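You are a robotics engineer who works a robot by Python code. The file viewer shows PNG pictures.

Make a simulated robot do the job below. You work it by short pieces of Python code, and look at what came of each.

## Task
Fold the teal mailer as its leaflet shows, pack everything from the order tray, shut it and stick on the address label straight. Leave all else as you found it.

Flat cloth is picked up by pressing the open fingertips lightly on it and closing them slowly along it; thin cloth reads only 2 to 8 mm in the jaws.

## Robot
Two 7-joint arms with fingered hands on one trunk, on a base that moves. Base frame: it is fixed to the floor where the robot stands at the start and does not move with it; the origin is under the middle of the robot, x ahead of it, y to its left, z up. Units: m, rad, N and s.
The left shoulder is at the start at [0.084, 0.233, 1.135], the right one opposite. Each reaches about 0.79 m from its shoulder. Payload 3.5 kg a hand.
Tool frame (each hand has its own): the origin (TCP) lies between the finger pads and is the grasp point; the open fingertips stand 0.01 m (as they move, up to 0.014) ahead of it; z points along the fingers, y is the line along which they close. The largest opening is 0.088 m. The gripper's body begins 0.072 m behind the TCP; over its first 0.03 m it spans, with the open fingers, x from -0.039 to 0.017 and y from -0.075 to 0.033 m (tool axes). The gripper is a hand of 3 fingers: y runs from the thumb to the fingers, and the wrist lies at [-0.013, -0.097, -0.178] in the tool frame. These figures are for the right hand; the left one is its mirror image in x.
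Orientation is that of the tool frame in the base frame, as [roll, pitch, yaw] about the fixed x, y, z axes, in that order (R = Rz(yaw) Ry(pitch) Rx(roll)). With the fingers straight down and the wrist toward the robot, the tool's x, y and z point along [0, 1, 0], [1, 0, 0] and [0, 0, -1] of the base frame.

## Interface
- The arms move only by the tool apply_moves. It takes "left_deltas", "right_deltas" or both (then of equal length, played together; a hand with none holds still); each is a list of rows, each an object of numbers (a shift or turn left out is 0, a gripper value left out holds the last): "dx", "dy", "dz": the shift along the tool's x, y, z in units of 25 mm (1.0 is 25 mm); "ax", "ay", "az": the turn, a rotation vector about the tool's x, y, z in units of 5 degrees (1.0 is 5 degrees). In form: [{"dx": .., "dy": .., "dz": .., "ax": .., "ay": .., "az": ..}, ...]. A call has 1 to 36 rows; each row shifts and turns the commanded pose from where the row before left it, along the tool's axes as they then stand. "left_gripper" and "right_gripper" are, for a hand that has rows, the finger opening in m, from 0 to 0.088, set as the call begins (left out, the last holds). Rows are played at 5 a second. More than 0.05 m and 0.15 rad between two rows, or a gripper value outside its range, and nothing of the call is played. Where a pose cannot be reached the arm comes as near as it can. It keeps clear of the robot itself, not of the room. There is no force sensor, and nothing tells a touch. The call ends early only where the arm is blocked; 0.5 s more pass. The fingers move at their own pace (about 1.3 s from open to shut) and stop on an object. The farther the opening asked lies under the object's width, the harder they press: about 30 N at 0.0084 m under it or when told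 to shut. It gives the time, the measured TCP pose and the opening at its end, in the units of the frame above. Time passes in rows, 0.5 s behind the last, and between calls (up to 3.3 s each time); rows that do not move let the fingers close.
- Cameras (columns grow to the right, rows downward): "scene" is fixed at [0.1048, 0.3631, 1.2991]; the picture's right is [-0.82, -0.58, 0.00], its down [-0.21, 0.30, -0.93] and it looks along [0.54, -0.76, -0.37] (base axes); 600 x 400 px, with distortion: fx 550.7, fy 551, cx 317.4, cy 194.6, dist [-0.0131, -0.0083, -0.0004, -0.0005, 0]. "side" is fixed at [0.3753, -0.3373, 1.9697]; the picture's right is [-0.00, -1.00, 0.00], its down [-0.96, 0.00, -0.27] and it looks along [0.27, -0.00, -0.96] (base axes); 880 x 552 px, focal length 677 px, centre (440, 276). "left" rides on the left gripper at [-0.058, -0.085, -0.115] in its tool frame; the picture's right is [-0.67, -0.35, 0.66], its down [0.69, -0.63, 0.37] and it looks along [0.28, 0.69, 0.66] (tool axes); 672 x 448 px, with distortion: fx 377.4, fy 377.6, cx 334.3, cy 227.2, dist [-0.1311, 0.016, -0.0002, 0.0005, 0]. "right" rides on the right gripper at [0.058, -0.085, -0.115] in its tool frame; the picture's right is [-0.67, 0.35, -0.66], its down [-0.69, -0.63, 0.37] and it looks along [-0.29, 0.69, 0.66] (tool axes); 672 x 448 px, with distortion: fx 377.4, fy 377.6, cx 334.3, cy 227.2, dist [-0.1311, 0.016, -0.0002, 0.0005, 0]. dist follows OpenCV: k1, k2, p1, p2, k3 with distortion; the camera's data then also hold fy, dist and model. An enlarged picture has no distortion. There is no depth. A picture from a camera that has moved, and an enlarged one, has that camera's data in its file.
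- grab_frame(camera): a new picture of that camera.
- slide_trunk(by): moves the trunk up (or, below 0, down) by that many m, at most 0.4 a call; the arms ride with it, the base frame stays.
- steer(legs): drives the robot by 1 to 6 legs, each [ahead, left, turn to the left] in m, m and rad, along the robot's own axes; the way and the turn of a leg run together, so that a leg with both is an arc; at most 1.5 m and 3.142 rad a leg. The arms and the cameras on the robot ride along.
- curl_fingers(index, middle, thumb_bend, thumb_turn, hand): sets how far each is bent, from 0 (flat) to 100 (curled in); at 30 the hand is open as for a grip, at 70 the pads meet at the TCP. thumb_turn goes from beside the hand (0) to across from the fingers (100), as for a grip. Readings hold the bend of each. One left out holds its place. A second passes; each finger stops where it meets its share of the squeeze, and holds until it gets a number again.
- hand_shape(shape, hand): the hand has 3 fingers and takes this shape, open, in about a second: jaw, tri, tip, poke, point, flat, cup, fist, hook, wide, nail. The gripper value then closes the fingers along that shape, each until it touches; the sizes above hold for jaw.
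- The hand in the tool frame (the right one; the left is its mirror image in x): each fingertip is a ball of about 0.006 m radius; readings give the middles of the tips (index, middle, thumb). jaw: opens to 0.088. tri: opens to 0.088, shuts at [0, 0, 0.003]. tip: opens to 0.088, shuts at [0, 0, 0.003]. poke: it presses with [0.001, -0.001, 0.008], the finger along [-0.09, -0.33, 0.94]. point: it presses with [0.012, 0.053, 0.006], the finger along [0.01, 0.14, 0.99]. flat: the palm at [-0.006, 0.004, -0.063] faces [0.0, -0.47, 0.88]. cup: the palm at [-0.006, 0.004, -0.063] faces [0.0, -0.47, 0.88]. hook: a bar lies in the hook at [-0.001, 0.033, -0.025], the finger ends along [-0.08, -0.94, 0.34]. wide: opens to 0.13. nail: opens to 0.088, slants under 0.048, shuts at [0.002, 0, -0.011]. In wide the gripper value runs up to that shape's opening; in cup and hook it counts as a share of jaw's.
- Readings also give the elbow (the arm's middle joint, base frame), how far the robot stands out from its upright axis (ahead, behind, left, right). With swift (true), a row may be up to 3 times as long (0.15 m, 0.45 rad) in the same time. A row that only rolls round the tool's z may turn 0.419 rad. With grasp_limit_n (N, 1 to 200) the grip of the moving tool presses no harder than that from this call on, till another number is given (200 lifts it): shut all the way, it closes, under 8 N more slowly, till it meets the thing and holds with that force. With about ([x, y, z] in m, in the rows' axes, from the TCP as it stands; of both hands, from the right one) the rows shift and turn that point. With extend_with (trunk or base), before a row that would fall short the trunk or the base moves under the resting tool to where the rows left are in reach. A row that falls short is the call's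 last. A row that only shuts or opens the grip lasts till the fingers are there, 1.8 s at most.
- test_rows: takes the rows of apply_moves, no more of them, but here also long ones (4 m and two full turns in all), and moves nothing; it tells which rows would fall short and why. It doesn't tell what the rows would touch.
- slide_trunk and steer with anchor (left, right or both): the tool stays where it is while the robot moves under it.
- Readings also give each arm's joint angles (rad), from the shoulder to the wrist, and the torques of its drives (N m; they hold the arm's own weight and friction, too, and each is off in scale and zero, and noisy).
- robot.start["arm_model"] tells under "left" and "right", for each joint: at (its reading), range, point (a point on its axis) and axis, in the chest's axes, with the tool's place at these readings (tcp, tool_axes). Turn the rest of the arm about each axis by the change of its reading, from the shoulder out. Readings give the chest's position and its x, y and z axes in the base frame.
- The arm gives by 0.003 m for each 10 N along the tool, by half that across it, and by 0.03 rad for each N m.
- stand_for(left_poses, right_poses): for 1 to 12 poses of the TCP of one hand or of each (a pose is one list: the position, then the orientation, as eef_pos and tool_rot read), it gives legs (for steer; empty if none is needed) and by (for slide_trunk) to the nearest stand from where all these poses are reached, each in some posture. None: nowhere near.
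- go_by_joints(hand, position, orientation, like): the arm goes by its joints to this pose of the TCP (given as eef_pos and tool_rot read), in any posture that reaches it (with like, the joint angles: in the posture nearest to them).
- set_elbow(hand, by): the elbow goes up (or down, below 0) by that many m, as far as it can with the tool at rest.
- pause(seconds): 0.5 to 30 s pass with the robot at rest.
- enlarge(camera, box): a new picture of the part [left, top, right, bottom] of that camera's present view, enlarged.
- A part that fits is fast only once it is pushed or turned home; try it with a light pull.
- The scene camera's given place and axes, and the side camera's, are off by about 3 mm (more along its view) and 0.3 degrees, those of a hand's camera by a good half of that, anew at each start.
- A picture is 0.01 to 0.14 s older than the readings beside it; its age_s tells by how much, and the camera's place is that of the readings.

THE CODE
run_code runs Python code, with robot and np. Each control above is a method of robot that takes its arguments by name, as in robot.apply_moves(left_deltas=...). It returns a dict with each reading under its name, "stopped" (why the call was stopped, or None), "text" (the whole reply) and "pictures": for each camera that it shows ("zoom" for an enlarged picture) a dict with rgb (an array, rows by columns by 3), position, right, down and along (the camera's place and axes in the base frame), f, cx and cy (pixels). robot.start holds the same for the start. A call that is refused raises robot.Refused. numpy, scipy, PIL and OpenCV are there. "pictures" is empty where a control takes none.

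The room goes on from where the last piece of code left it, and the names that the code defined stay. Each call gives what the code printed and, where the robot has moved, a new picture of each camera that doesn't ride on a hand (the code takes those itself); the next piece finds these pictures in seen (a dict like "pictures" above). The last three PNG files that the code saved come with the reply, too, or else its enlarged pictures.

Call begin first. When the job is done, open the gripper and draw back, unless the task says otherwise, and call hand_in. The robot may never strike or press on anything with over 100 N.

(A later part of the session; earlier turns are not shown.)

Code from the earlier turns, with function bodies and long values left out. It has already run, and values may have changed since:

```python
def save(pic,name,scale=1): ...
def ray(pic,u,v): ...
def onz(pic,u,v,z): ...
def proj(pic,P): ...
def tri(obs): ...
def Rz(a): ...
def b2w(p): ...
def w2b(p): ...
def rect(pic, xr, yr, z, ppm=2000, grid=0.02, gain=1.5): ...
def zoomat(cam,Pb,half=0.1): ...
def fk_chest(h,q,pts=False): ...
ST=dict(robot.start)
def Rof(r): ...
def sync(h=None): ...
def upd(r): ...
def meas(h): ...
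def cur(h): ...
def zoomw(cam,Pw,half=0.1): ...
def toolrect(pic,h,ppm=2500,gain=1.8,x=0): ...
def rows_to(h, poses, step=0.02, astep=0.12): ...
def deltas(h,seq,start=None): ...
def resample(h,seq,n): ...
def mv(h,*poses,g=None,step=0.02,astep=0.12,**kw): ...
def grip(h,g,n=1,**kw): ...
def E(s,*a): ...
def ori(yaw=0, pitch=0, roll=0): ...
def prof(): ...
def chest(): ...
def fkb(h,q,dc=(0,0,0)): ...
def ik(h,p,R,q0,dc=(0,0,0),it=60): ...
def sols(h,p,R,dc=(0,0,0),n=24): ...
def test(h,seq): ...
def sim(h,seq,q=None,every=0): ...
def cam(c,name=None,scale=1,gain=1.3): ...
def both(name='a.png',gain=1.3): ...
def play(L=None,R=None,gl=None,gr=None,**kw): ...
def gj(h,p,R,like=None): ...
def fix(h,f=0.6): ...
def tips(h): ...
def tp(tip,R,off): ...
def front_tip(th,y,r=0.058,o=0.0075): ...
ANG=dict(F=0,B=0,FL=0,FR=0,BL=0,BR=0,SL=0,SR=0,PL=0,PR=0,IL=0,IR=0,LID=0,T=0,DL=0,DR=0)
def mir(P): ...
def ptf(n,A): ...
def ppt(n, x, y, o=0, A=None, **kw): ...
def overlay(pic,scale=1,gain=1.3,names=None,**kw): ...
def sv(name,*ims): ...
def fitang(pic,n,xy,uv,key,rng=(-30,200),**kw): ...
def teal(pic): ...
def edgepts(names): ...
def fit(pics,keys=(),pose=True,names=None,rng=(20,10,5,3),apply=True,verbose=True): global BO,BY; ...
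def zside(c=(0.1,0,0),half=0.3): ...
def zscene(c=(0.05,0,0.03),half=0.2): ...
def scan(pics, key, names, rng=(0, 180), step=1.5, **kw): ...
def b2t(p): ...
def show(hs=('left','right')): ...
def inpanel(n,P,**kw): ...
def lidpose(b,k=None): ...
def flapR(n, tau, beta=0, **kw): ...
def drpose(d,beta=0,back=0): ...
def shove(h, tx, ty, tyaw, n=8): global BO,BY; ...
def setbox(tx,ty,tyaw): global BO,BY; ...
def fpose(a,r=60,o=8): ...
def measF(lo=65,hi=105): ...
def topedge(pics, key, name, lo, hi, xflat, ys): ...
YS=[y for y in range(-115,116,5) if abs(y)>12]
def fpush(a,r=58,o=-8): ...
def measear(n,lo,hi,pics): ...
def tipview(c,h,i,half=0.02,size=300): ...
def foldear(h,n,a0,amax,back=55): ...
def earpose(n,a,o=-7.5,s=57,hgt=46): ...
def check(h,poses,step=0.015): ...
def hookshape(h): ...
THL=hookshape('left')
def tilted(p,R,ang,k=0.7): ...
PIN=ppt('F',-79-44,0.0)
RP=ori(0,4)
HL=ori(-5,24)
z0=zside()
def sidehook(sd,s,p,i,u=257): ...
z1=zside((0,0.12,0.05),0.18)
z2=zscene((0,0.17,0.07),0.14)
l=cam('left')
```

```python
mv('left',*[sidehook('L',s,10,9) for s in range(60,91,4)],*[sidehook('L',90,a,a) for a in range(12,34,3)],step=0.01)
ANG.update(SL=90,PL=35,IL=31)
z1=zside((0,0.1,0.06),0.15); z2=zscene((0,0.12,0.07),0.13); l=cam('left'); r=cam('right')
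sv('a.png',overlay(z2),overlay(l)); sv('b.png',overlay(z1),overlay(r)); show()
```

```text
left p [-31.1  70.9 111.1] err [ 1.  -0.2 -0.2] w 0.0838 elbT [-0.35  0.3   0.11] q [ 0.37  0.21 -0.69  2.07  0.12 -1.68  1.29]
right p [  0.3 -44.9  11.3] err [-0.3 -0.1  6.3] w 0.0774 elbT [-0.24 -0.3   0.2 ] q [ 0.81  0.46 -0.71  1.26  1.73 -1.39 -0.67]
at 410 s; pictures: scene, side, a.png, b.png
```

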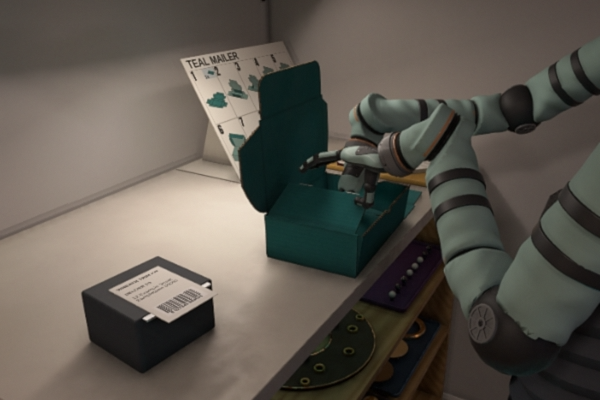

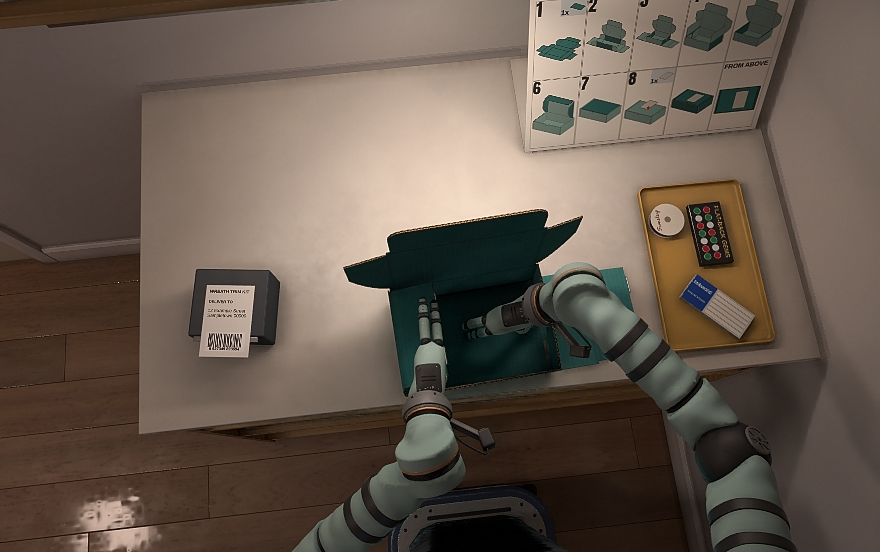

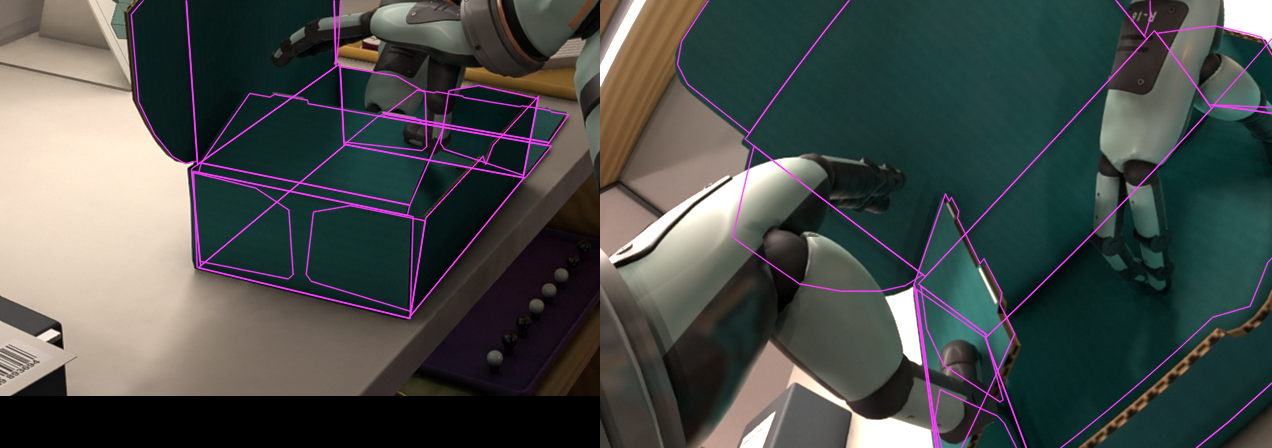

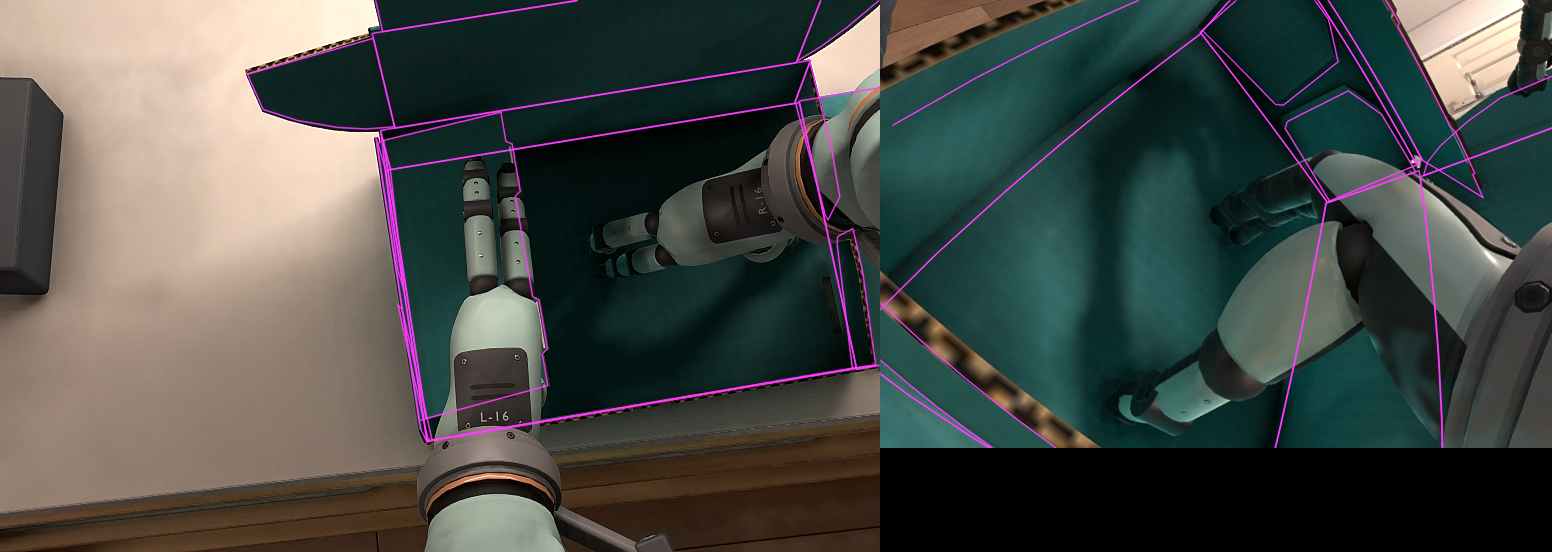

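```python
mv('left',*[sidehook('L',90,a,a) for a in (36,39,42)],step=0.01); upd(robot.pause(seconds=1)); ANG.update(SL=90,PL=42,IL=42)
z2=zscene((-0.06,0.12,0.07),0.04); a=overlay(z2,gain=2.2,names=['T']); b=overlay(z2,gain=2.2,names=['SL','PL','IL'])
sv('a.png',a,b)
mv('left',*[sidehook('L',90-40*k,42-32*k,42-32*k) for k in np.linspace(0.1,1,10)],sidehook('L',42,8,8),step=0.012)
ANG.update(SL=55,PL=15,IL=15)
z1=zside((0,0.12,0.05),0.18); z2=zscene((0,0.17,0.07),0.14); l=cam('left')
sv('b.png',overlay(z2),overlay(l)); show()
```

```text
left p [-33.  215.9  98.8] err [-0.9  1.  -0.8] w 0.0842 elbT [-0.41  0.42  0.13] q [ 0.17  0.6  -0.46  2.24  0.31 -1.4   1.18]
right p [  0.7 -43.9  11.1] err [0.1 0.9 6.1] w 0.0776 elbT [-0.24 -0.3   0.2 ] q [ 0.8   0.46 -0.71  1.26  1.74 -1.39 -0.67]
at 420 s; pictures: scene, side, a.png, b.png
```

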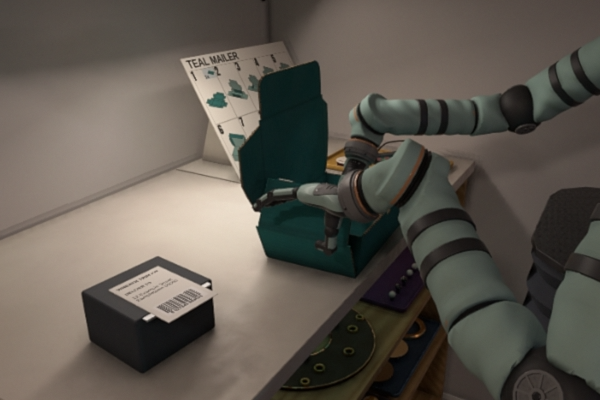

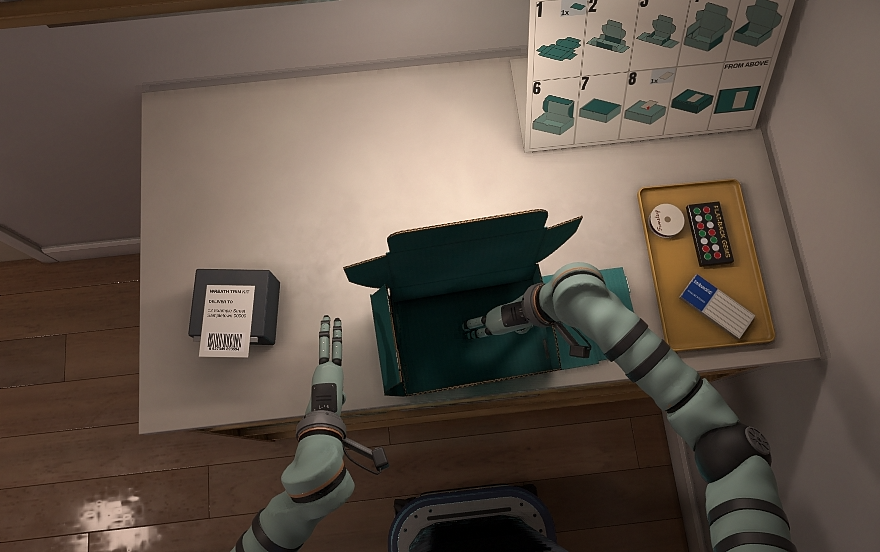

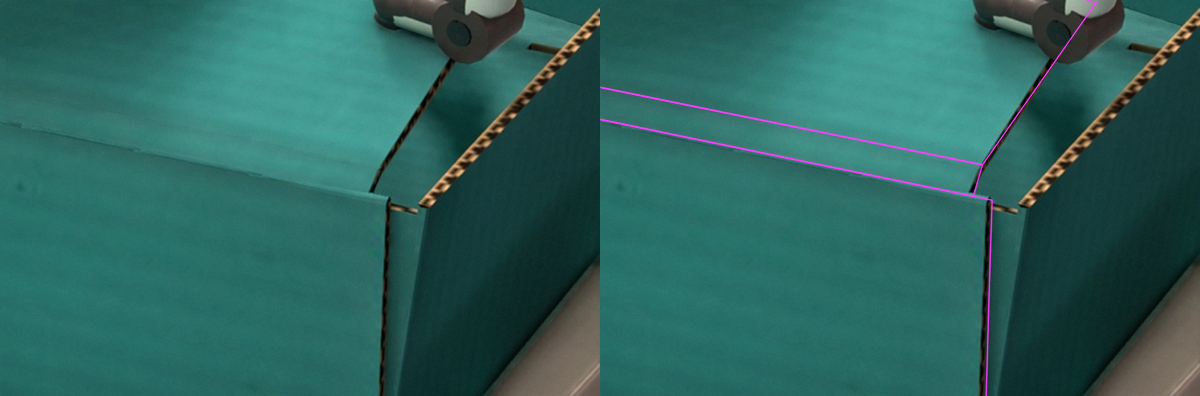

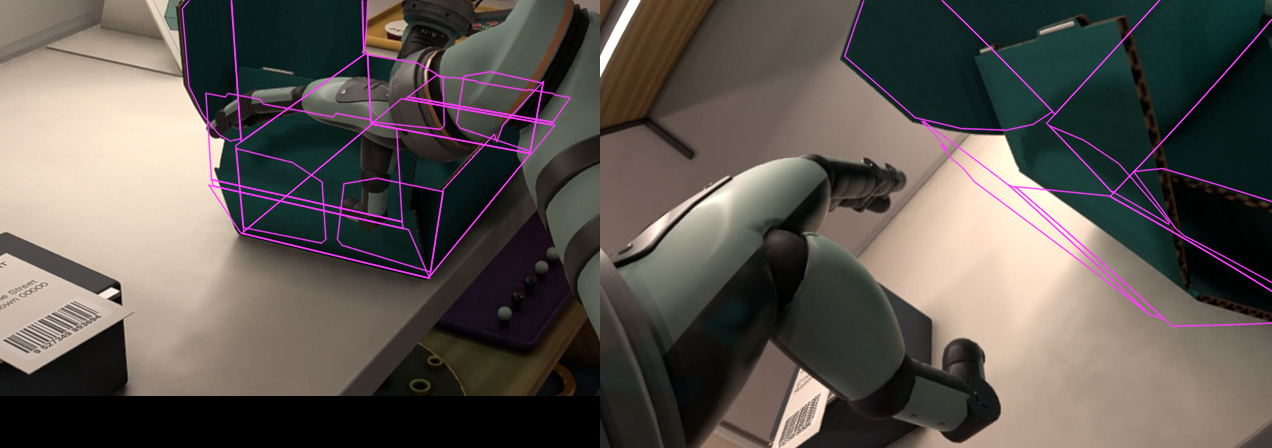

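```python
ANG.update(SL=65,PL=32,IL=18); fit([z1,z2,l],keys=['SL','IL'],pose=False,names=['SL','PL','IL'],rng=(12,6,3))
p,R=cur('left'); mv('left',(p+[0,0.03,0.05],R))
upd(robot.hand_shape(shape='jaw',hand='left')); grip('left',0.088)
def rollpose(sd,s,phi,psi,w,u=258,o=-7.5,x=0.0):
    sg=1 if sd=='L' else -1; P=min(90,0.6*phi)
    T=ppt('I'+sd,x,sg*u,o,**{'S'+sd:s,'P'+sd:P,'I'+sd:phi-P})
    R=ori(-sg*90,psi); ft=np.array([0,w/2+0.0058,0.0028]); th=np.array([0,-w/2-0.0063,0.002])
    p=T-R@ft; return (p,R),T,p+R@th
for a in [(65,50,35,.088),(90,60,32,.088),(90,90,25,.075),(90,110,15,.062),(90,135,12,.05),(90,150,12,.039),(90,165,12,.025),(90,180,12,.011)]:
    (p,R),T,TT=rollpose('L',*a); print(a,(T*1000).round(0),(TT*1000).round(0))
pre=[rollpose('L',65,50,35,.088,o=-35)[0]]
s=rows_to('left',pre+[rollpose('L',*a)[0] for a in [(65,50,35,.088),(90,60,32,.088),(90,90,25,.075),(90,135,12,.05),(90,180,12,.011)]]); sim('left',s,every=6)
mv('left',*pre); fix('left'); show(); l=cam('left'); z1=zside((0,0.12,0.05),0.18); sv('a.png',overlay(z1),overlay(l))
```

```text
fit  {'SL': 64.9, 'IL': 17.3} n [130, 65, 122] med 0.95
(65, 50, 35, 0.088) [  0. 137. 128.] [ -0. 219.  71.]
(90, 60, 32, 0.088) [  0.  75. 115.] [ -0. 160.  62.]
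(90, 90, 25, 0.075) [ 0. 63. 87.] [ -0. 142.  51.]
(90, 110, 15, 0.062) [ 0. 63. 66.] [ -0. 134.  48.]
(90, 135, 12, 0.05) [ 0. 72. 43.] [ -0. 133.  31.]
(90, 150, 12, 0.039) [ 0. 82. 31.] [ -0. 132.  22.]
(90, 165, 12, 0.025) [ 0. 95. 24.] [ -0. 131.  17.]
(90, 180, 12, 0.011) [  0. 109.  20.] [ -0. 132.  16.]
    0 [ 0.2   0.77 -0.33  2.31  0.58 -1.34  1.08] [-0.37  0.48  0.17]
    6 [ 0.64  1.32 -0.96  1.96  1.72 -0.15 -0.37] [-0.31  0.55  0.33]
    12 [ 0.67  0.87 -0.62  1.3   2.7  -1.37 -1.12] [-0.26  0.47  0.24]
    18 [ 0.74  0.73 -0.73  1.34  2.48 -1.17 -1.08] [-0.24  0.44  0.22]
    24 [ 0.86  0.71 -0.97  1.29  2.17 -1.07 -0.91] [-0.21  0.42  0.24]
left sim end q [ 0.86  0.71 -0.97  1.29  2.17 -1.07 -0.91] elb [-0.21  0.42  0.24] wr [0.01 0.25 0.17] margin 0.16 err 0.0002 min|q6| 0.15
left p [  0.7 204.3 113.6] err [0.3 0.  0.1] w 0.0862 elbT [-0.29  0.46  0.23] q [ 0.63  0.83 -0.53  1.32  2.64 -1.42 -1.07]
right p [  0.5 -44.   11.1] err [-0.1  0.8  6.1] w 0.0774 elbT [-0.24 -0.3   0.2 ] q [ 0.79  0.45 -0.69  1.26  1.72 -1.4  -0.67]
at 429 s; pictures: scene, side, a.png
```

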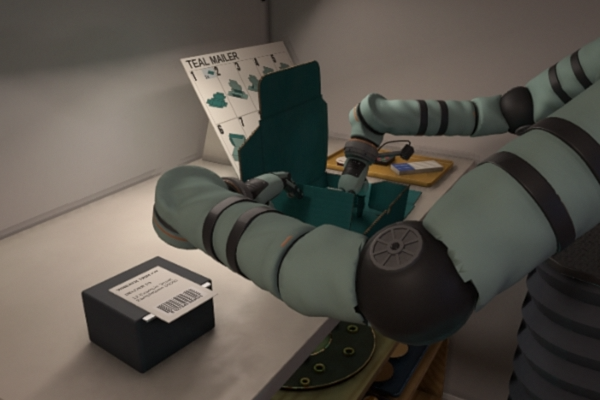

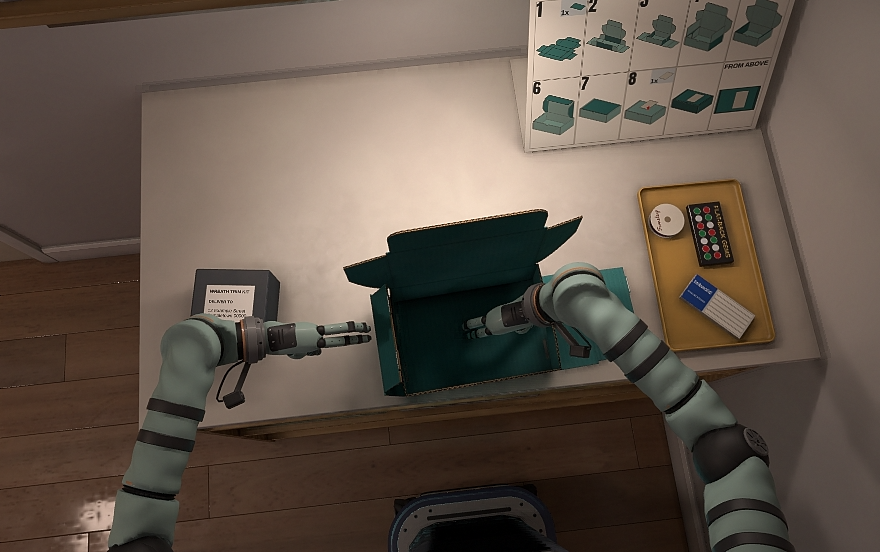

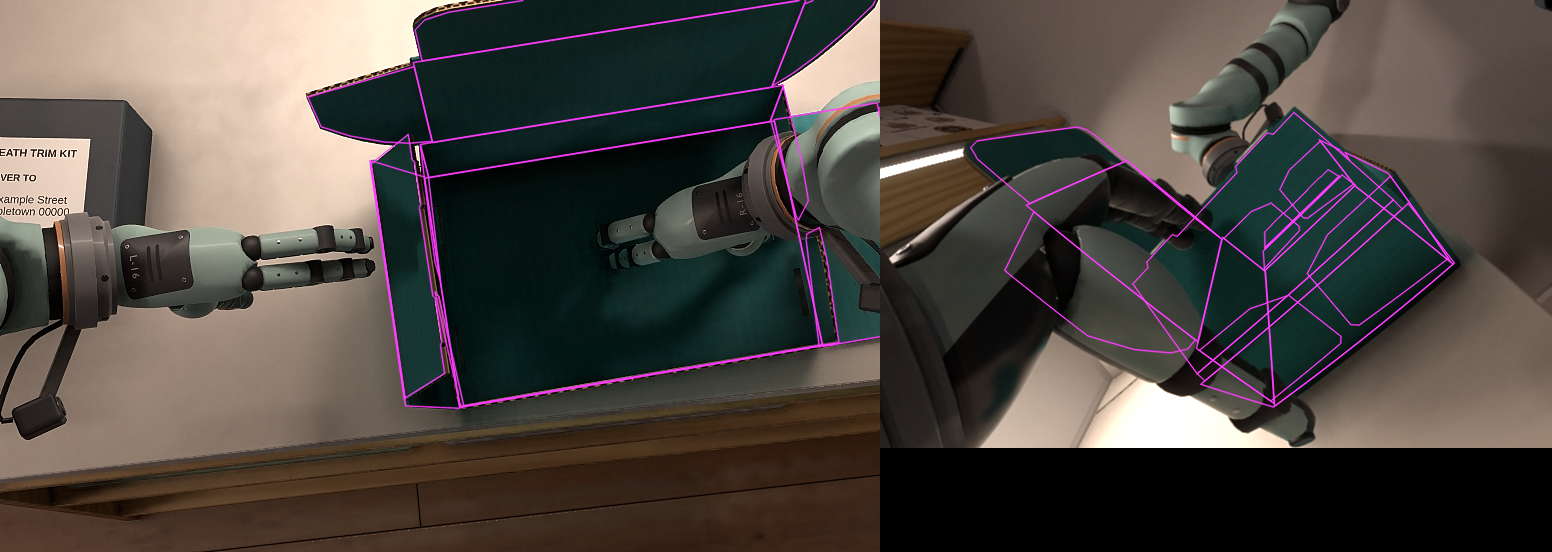

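```python
def roll(sd,lst,**kw):
    h='left' if sd=='L' else 'right'
    for a in lst:
        mv(h,rollpose(sd,*a)[0],g=a[3],step=0.007,astep=0.06,**kw)
mv('left',*[rollpose('L',*a)[0] for a in [(65,50,35,.088),(73,52,35,.088),(82,54,34,.088),(90,58,32,.088),(90,70,30,.088),(90,80,28,.088)]],step=0.008)
roll('L',[(90,90,25,.078),(90,100,20,.069),(90,110,15,.063)])
ANG.update(SL=90,PL=66,IL=44); show(); print(tips('left'),ST['left_bend'])
z1=zside((0,0.09,0.05),0.13); r=cam('right'); l=cam('left'); sv('a.png',overlay(z1,gain=1.8),overlay(r,gain=1.8))
```

```text
left p [ -0.8 100.8  58.1] err [-0.8  1.4 -1.2] w 0.0654 elbT [-0.24  0.4   0.22] q [ 0.8   0.66 -0.77  1.39  2.07 -1.2  -0.75]
right p [  0.8 -44.6  10.1] err [0.2 0.2 5.1] w 0.0817 elbT [-0.24 -0.3   0.2 ] q [ 0.79  0.44 -0.69  1.26  1.72 -1.4  -0.67]
[[-0.0051  0.063   0.0629]
 [ 0.0085  0.0648  0.0655]
 [-0.0011  0.1322  0.0469]] [38.0, 43.0, 43.0, 99.0]
at 438 s; pictures: scene, side, a.png
```

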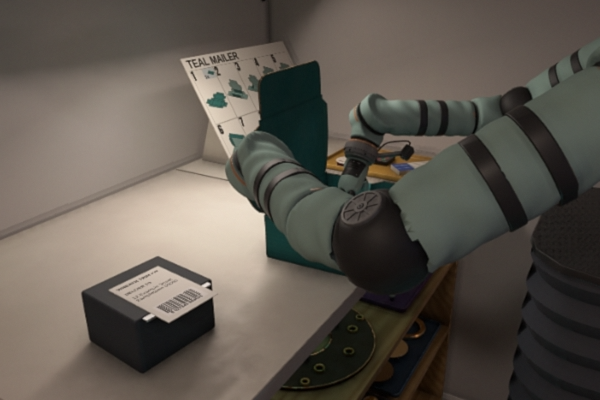

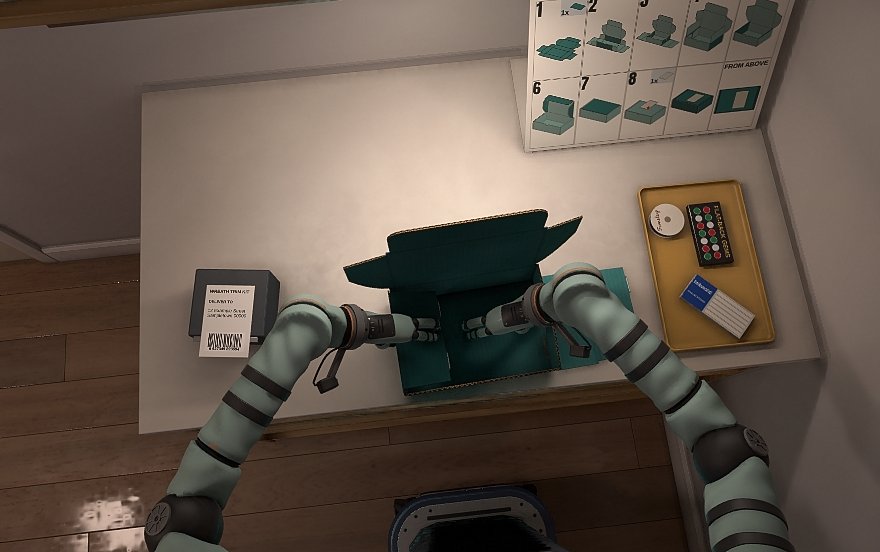

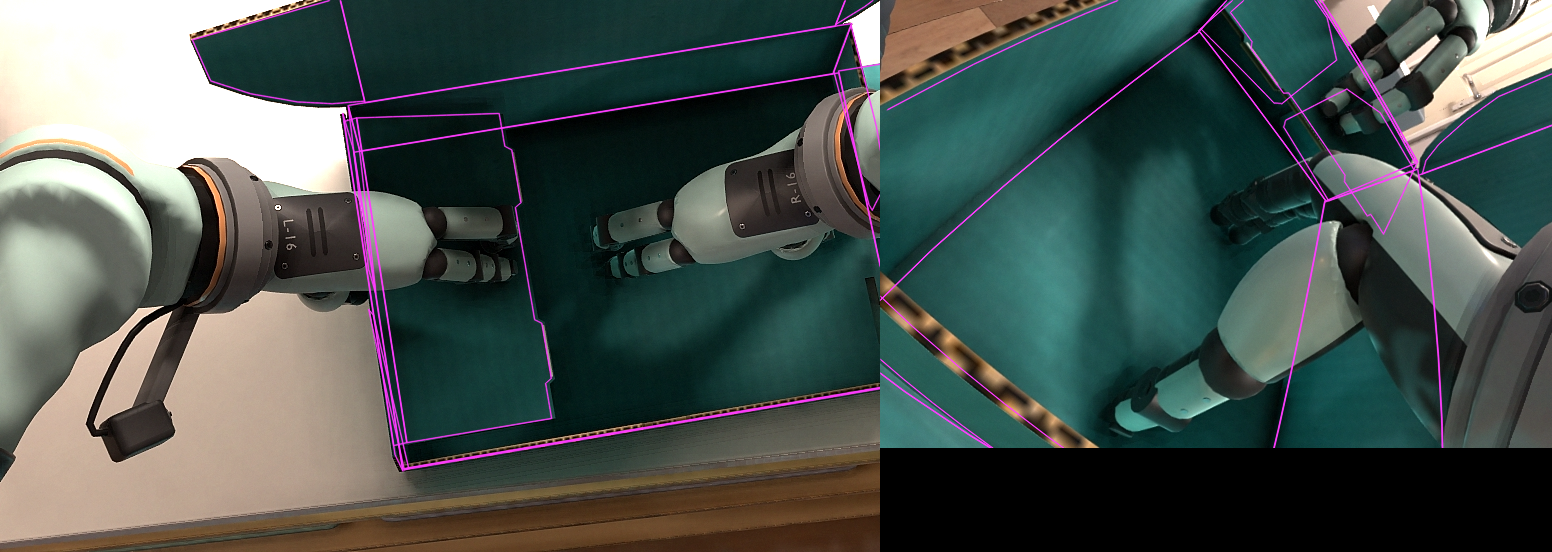

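```python
roll('L',[(90,118,13,.059),(90,126,12,.055),(90,134,12,.050),(90,142,12,.044),(90,150,12,.038)])
ANG.update(SL=90,PL=90,IL=60); show(); print(tips('left'),ST['left_bend'],ST['left_joint torques'])
z1=zside((0,0.09,0.05),0.13); r=zoomw('right',b2w([-0.01,0.1,0.035]),0.07); sv('a.png',overlay(z1,gain=1.8),overlay(r,gain=2.2,names=['IL']))
```

```text
left p [ -0.7 109.6  29.3] err [-0.7  2.4  0.3] w 0.035 elbT [-0.25  0.4   0.22] q [ 0.78  0.64 -0.8   1.33  2.03 -1.2  -0.78]
right p [  0.5 -43.1  10.7] err [-0.1  1.7  5.7] w 0.0776 elbT [-0.24 -0.3   0.2 ] q [ 0.79  0.44 -0.69  1.26  1.72 -1.4  -0.67]
[[-0.0051  0.0867  0.031 ]
 [ 0.0084  0.086   0.0307]
 [-0.0005  0.1308  0.023 ]] [54.0, 54.0, 55.0, 100.0] [10.3, 2.64, 3.99, 3.49, 0.19, 0.34, -0.02]
at 444 s; pictures: scene, side, a.png
```

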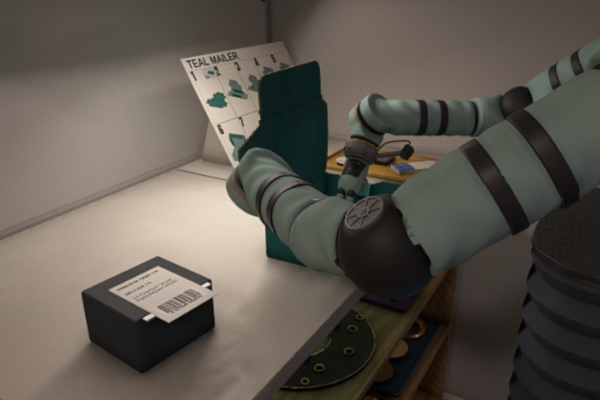

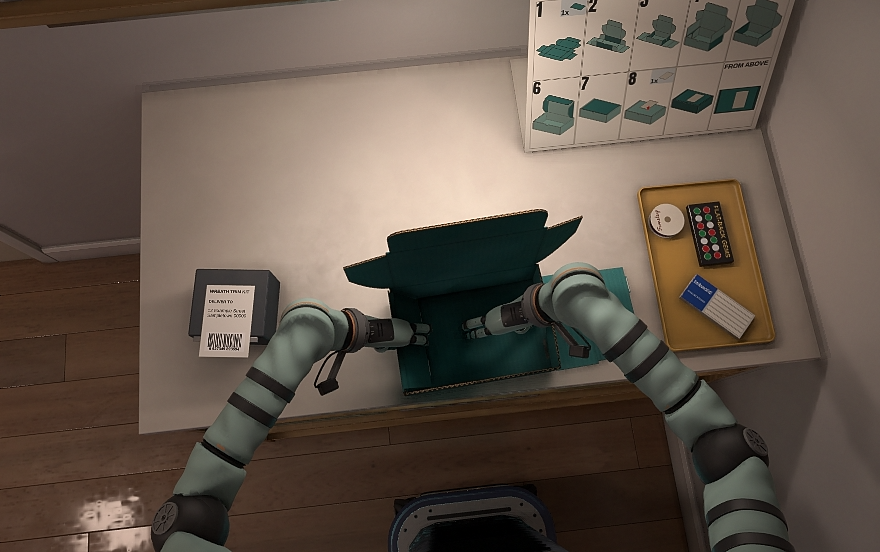

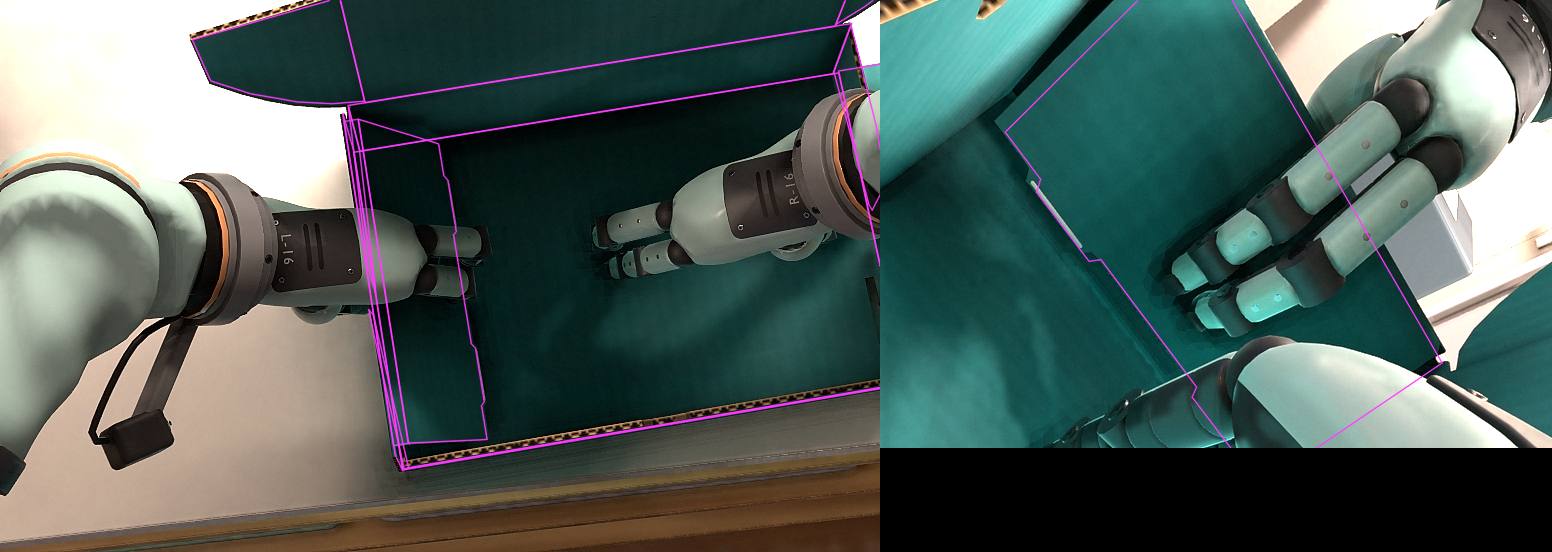

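```python
for a in [(90,158,12,.032),(90,165,12,.025),(90,172,12,.018),(90,178,12,.012)]:
    roll('L',[a+(256,)],grasp_limit_n=25); print(a,ST['left_width'],(tips('left')*1000).round(0).tolist())
grip('left',0.0); print(ST['left_width'],(tips('left')*1000).round(0).tolist())
ANG.update(SL=90,PL=90,IL=90); show()
r=zoomw('right',b2w([-0.01,0.1,0.035]),0.07); z2=zscene((0,0.12,0.05),0.1); sv('a.png',overlay(r,gain=2.2,names=['T']),overlay(z2,gain=2,names=['T']))
```

```text
(90, 158, 12, 0.032) 0.0302 [[-6.0, 96.0, 26.0], [8.0, 95.0, 27.0], [-2.0, 129.0, 20.0]]
(90, 165, 12, 0.025) 0.0255 [[-7.0, 96.0, 25.0], [9.0, 96.0, 25.0], [-2.0, 131.0, 19.0]]
(90, 172, 12, 0.018) 0.023 [[-6.0, 99.0, 26.0], [8.0, 99.0, 26.0], [-1.0, 131.0, 21.0]]
(90, 178, 12, 0.012) 0.0215 [[-7.0, 98.0, 26.0], [9.0, 100.0, 26.0], [-1.0, 130.0, 20.0]]
0.0215 [[-7.0, 98.0, 26.0], [10.0, 100.0, 26.0], [-1.0, 130.0, 20.0]]
left p [ -0.4 117.3  24.9] err [-0.4 -1.7  2. ] w 0.0215 elbT [-0.25  0.4   0.22] q [ 0.77  0.65 -0.78  1.32  2.04 -1.2  -0.81]
right p [  0.3 -45.5  11.5] err [-0.3 -0.7  6.5] w 0.077 elbT [-0.24 -0.3   0.2 ] q [ 0.8   0.44 -0.7   1.26  1.72 -1.4  -0.66]
at 450 s; pictures: scene, side, a.png
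```

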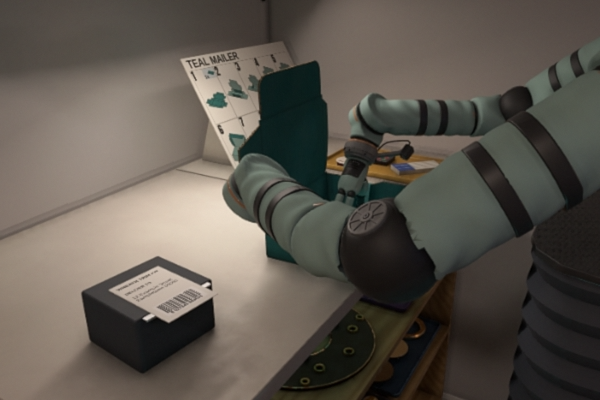

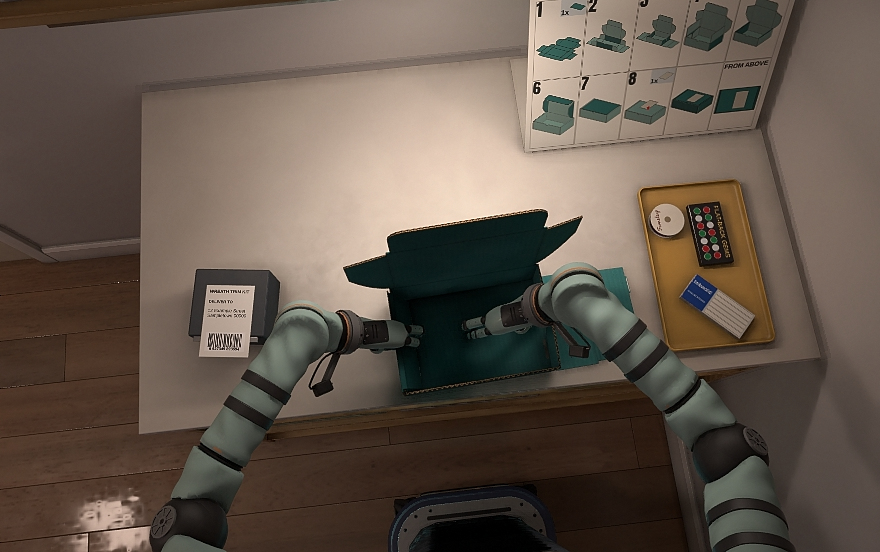

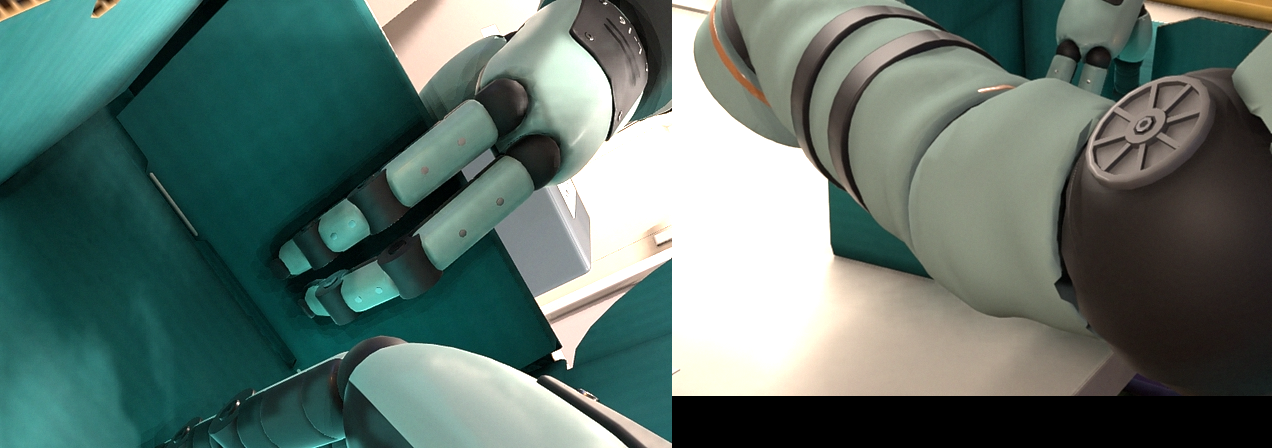

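```python
l=cam('left'); z1=zoomat('side',[-0.04,0.11,0.04],0.07); r=zoomw('right',b2w([-0.045,0.1,0.008]),0.03)
sv('a.png',overlay(l,gain=2.2,names=['T']),overlay(r,gain=2.5,names=['T'])); sv('b.png',overlay(z1,gain=3,names=['T']))
```

```text
at 452 s; pictures: a.png, b.png
```

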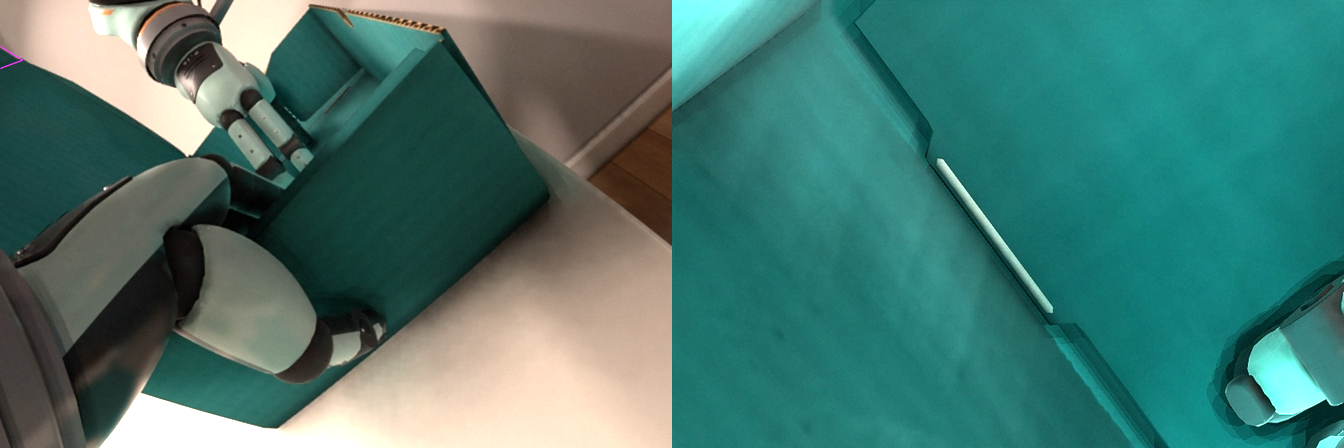

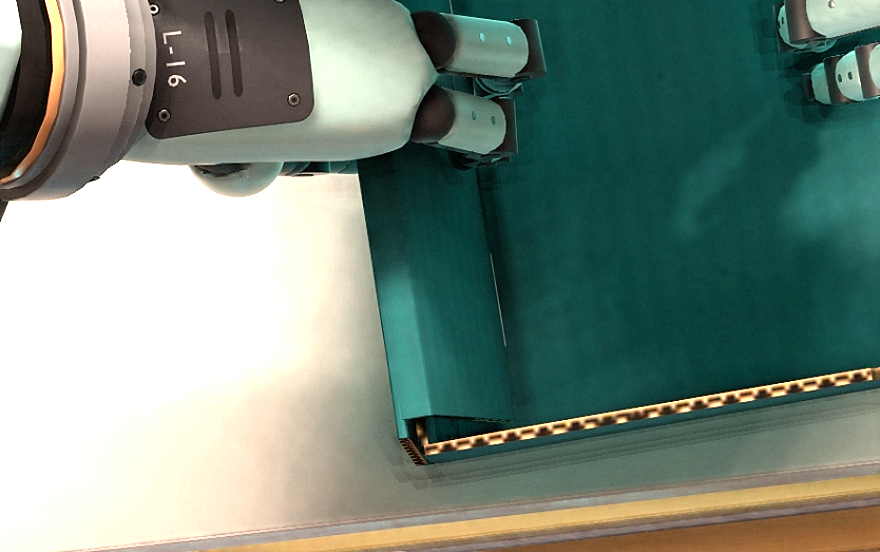

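```python
grip('left',0.0,grasp_limit_n=200); print(ST['left_width'])
p0,R0_=cur('left'); thc=tips('left')[2]
def rock(h,p0,R0_,c,ang,d=(0,0,0)):
    Q=E('x',ang); return (Q@(p0-c)+c+np.array(d),Q@R0_)
for ang in (-3,-6,-9):
    mv('left',rock('left',p0,R0_,thc,ang),astep=0.03); print(ang,ST['left_width'],(tips('left')*1000).round(0).tolist(),ST['left_bend'])
r=zoomw('right',b2w([-0.01,0.1,0.035]),0.07); z1=zoomat('side',[-0.04,0.11,0.04],0.07); sv('a.png',overlay(r,gain=2.2,names=['T']),overlay(z1,gain=3,names=['T'])); show()
```

```text
0.0188
-3 0.0171 [[-2.0, 109.0, 24.0], [9.0, 109.0, 26.0], [-0.0, 130.0, 20.0]] [67.0, 67.0, 62.0, 100.0]
-6 0.0117 [[-10.0, 114.0, 24.0], [10.0, 114.0, 25.0], [-3.0, 130.0, 19.0]] [70.0, 71.0, 64.0, 100.0]
-9 0.0113 [[-10.0, 113.0, 25.0], [9.0, 114.0, 26.0], [-2.0, 130.0, 20.0]] [71.0, 71.0, 63.0, 100.0]
left p [ -0.6 120.1  23.9] err [-0.6  0.5 -0.6] w 0.0113 elbT [-0.26  0.4   0.2 ] q [ 0.71  0.62 -0.7   1.27  2.15 -1.22 -0.95]
right p [ -0.5 -44.   10.5] err [-1.1  0.8  5.5] w 0.0819 elbT [-0.24 -0.29  0.2 ] q [ 0.79  0.44 -0.69  1.26  1.72 -1.4  -0.67]
at 458 s; pictures: scene, side, a.png
```

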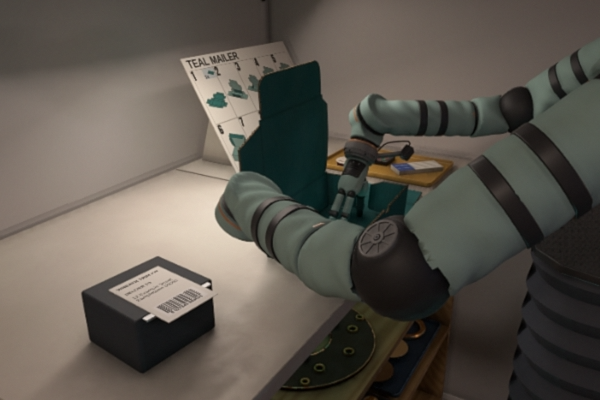

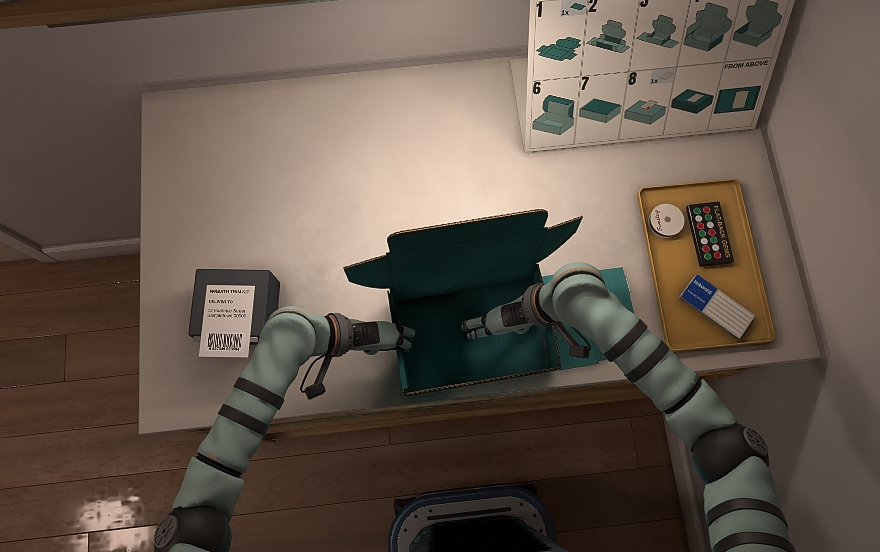

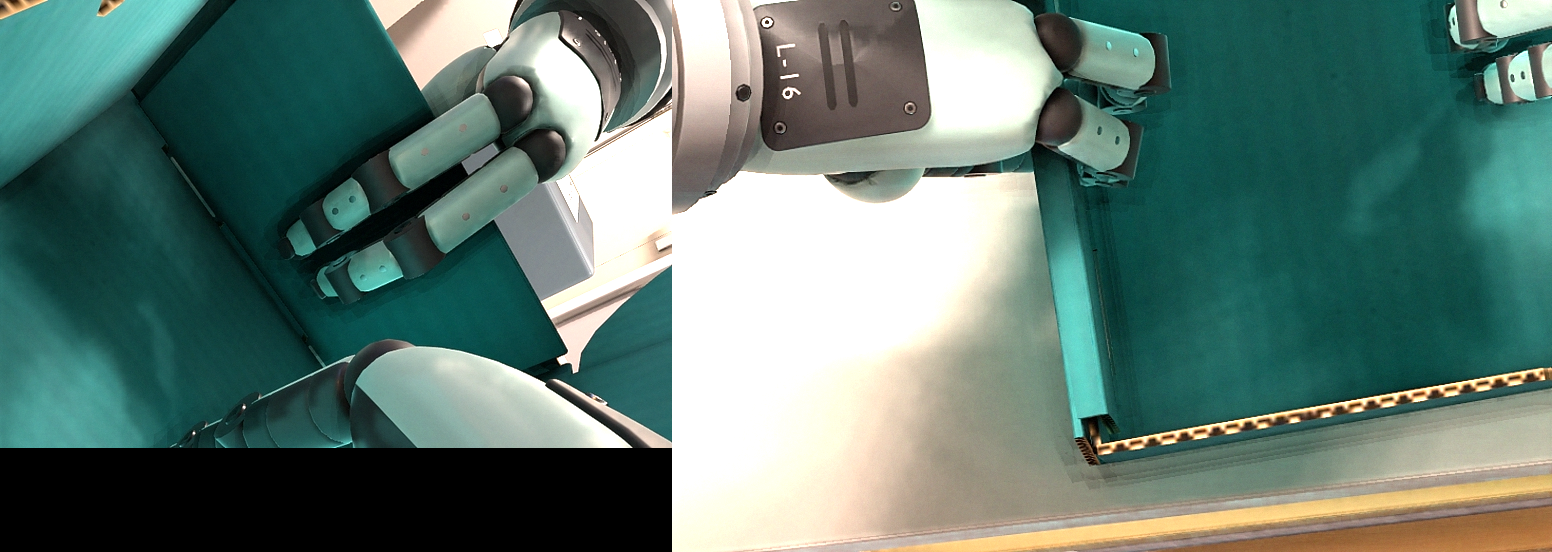

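```python
for ang in (-4,0,4):
    mv('left',rock('left',p0,R0_,thc,ang),astep=0.03); print(ang,ST['left_width'],(tips('left')*1000).round(0).tolist(),ST['left_bend'])
grip('left',0.02); grip('left',0.04)
p,R=cur('left'); mv('left',(p+[0,0.003,0.08],R),([0,0.17,0.13],ori(-90,10)))
r=zoomw('right',b2w([0.0,0.11,0.02]),0.055); z1=zoomat('side',[0,0.1,0.04],0.095); sv('a.png',overlay(r,gain=2.2,names=['T']),overlay(z1,gain=2.5,names=['T'])); show()
```

```text
-4 0.0105 [[-8.0, 114.0, 23.0], [10.0, 113.0, 25.0], [1.0, 130.0, 19.0]] [70.0, 70.0, 64.0, 100.0]
0 0.0106 [[-12.0, 115.0, 23.0], [9.0, 114.0, 25.0], [-2.0, 129.0, 20.0]] [70.0, 71.0, 64.0, 100.0]
4 0.0111 [[-5.0, 114.0, 22.0], [8.0, 115.0, 24.0], [-1.0, 130.0, 20.0]] [70.0, 71.0, 65.0, 100.0]
left p [ -0.9 170.6 129.1] err [-0.9  0.6 -0.9] w 0.039 elbT [-0.25  0.45  0.28] q [ 0.87  0.9  -0.75  1.54  2.21 -1.34 -0.6 ]
right p [  1.3 -43.7  10.5] err [0.7 1.1 5.5] w 0.078 elbT [-0.24 -0.3   0.2 ] q [ 0.79  0.45 -0.69  1.26  1.72 -1.4  -0.67]
at 466 s; pictures: scene, side, a.png
```

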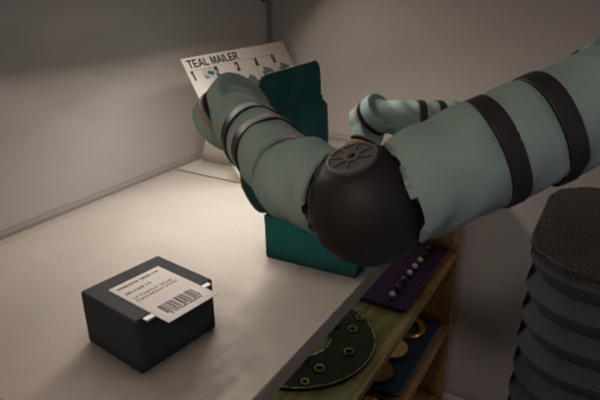

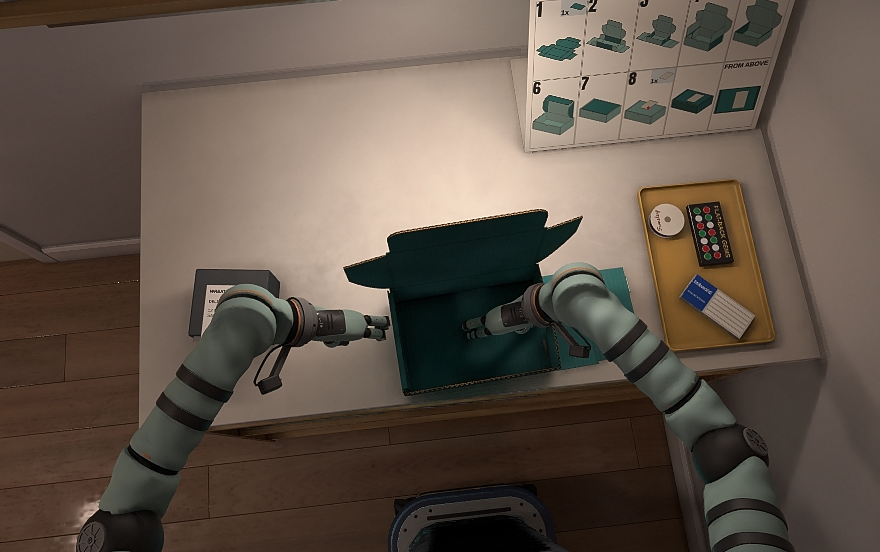

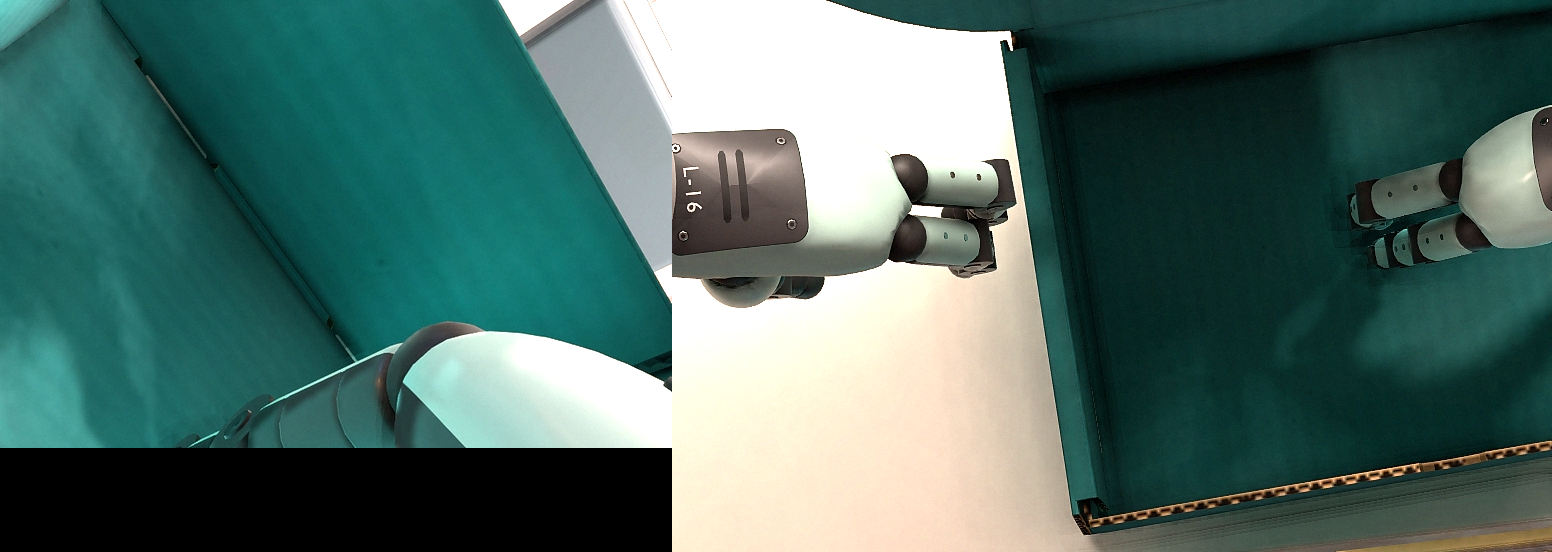

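```python
pr,Rr=cur('right')
mv('right',(pr+[0,0,0.02],Rr),([0.0,-0.05,0.12],ori(88,0,-4)),([-0.06,-0.22,0.13],ori(50,10)))
THR=hookshape('right'); fix('left')
z0=zside(); fit([z0],keys=['B','LID'],names=['IR','SR','SL','LID','T','DL','DR'],rng=(6,4,3)); z1=zside((0,0,0.03),0.2); t=topedge([z1],'F','F',78,100,-152,[y for y in YS if abs(y)>20]); print(t); ANG['F']=t[0][0]
HR=ori(5,24); PIN=ppt('F',-79-44,-15); RP=ori(0,2)
pl=[([-0.03,0.08,0.13],ori(-50,5)),(PIN+[-0.002,0,0.07],RP)]; prr=[tp([-0.115,-0.257,0.09],HR,THR),tp([-0.115,-0.257,0.03],HR,THR)]
check('left',pl+[(PIN,RP),tilted(PIN,RP,14)]); check('right',prr+[sidehook('R',s,10,9) for s in range(2,91,8)]+[sidehook('R',90,42,42)])
play(L=rows_to('left',pl),R=rows_to('right',prr)); fix('left');fix('right'); show()
sv('a.png',overlay(zside((0,-0.05,0.03),0.2)))
```

```text
[[0.0065, 0.0476, -0.0034], [-0.0086, 0.0181, -0.0101], [-0.0005, -0.0292, -0.0115]] [35.0, 69.0, 38.0, 100.0]
fit [ 0.8  1.  -0.1] {'B': 87.3, 'LID': 0.6} n [207] med 0.48
 box in table frame [-2.8  5.7  0. ] yaw 3.1
[(np.float64(85.0), np.float64(0.24))]
left p [-85.3 -14.3 114.4] err [-0.2  0.3 -0.6] w 0.039 elbT [-0.21  0.27  0.21] q [ 0.95  0.24 -1.05  1.9   1.15 -2.38  2.3 ]
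right p [ -83.1 -254.5   32.7] err [ 0.3 -0.3  0.5] w 0.0838 elbT [-0.51 -0.37  0.12] q [-0.14  0.55 -0.14  2.1   0.49 -0.86  0.51]
at 480 s; pictures: scene, side, a.png
```

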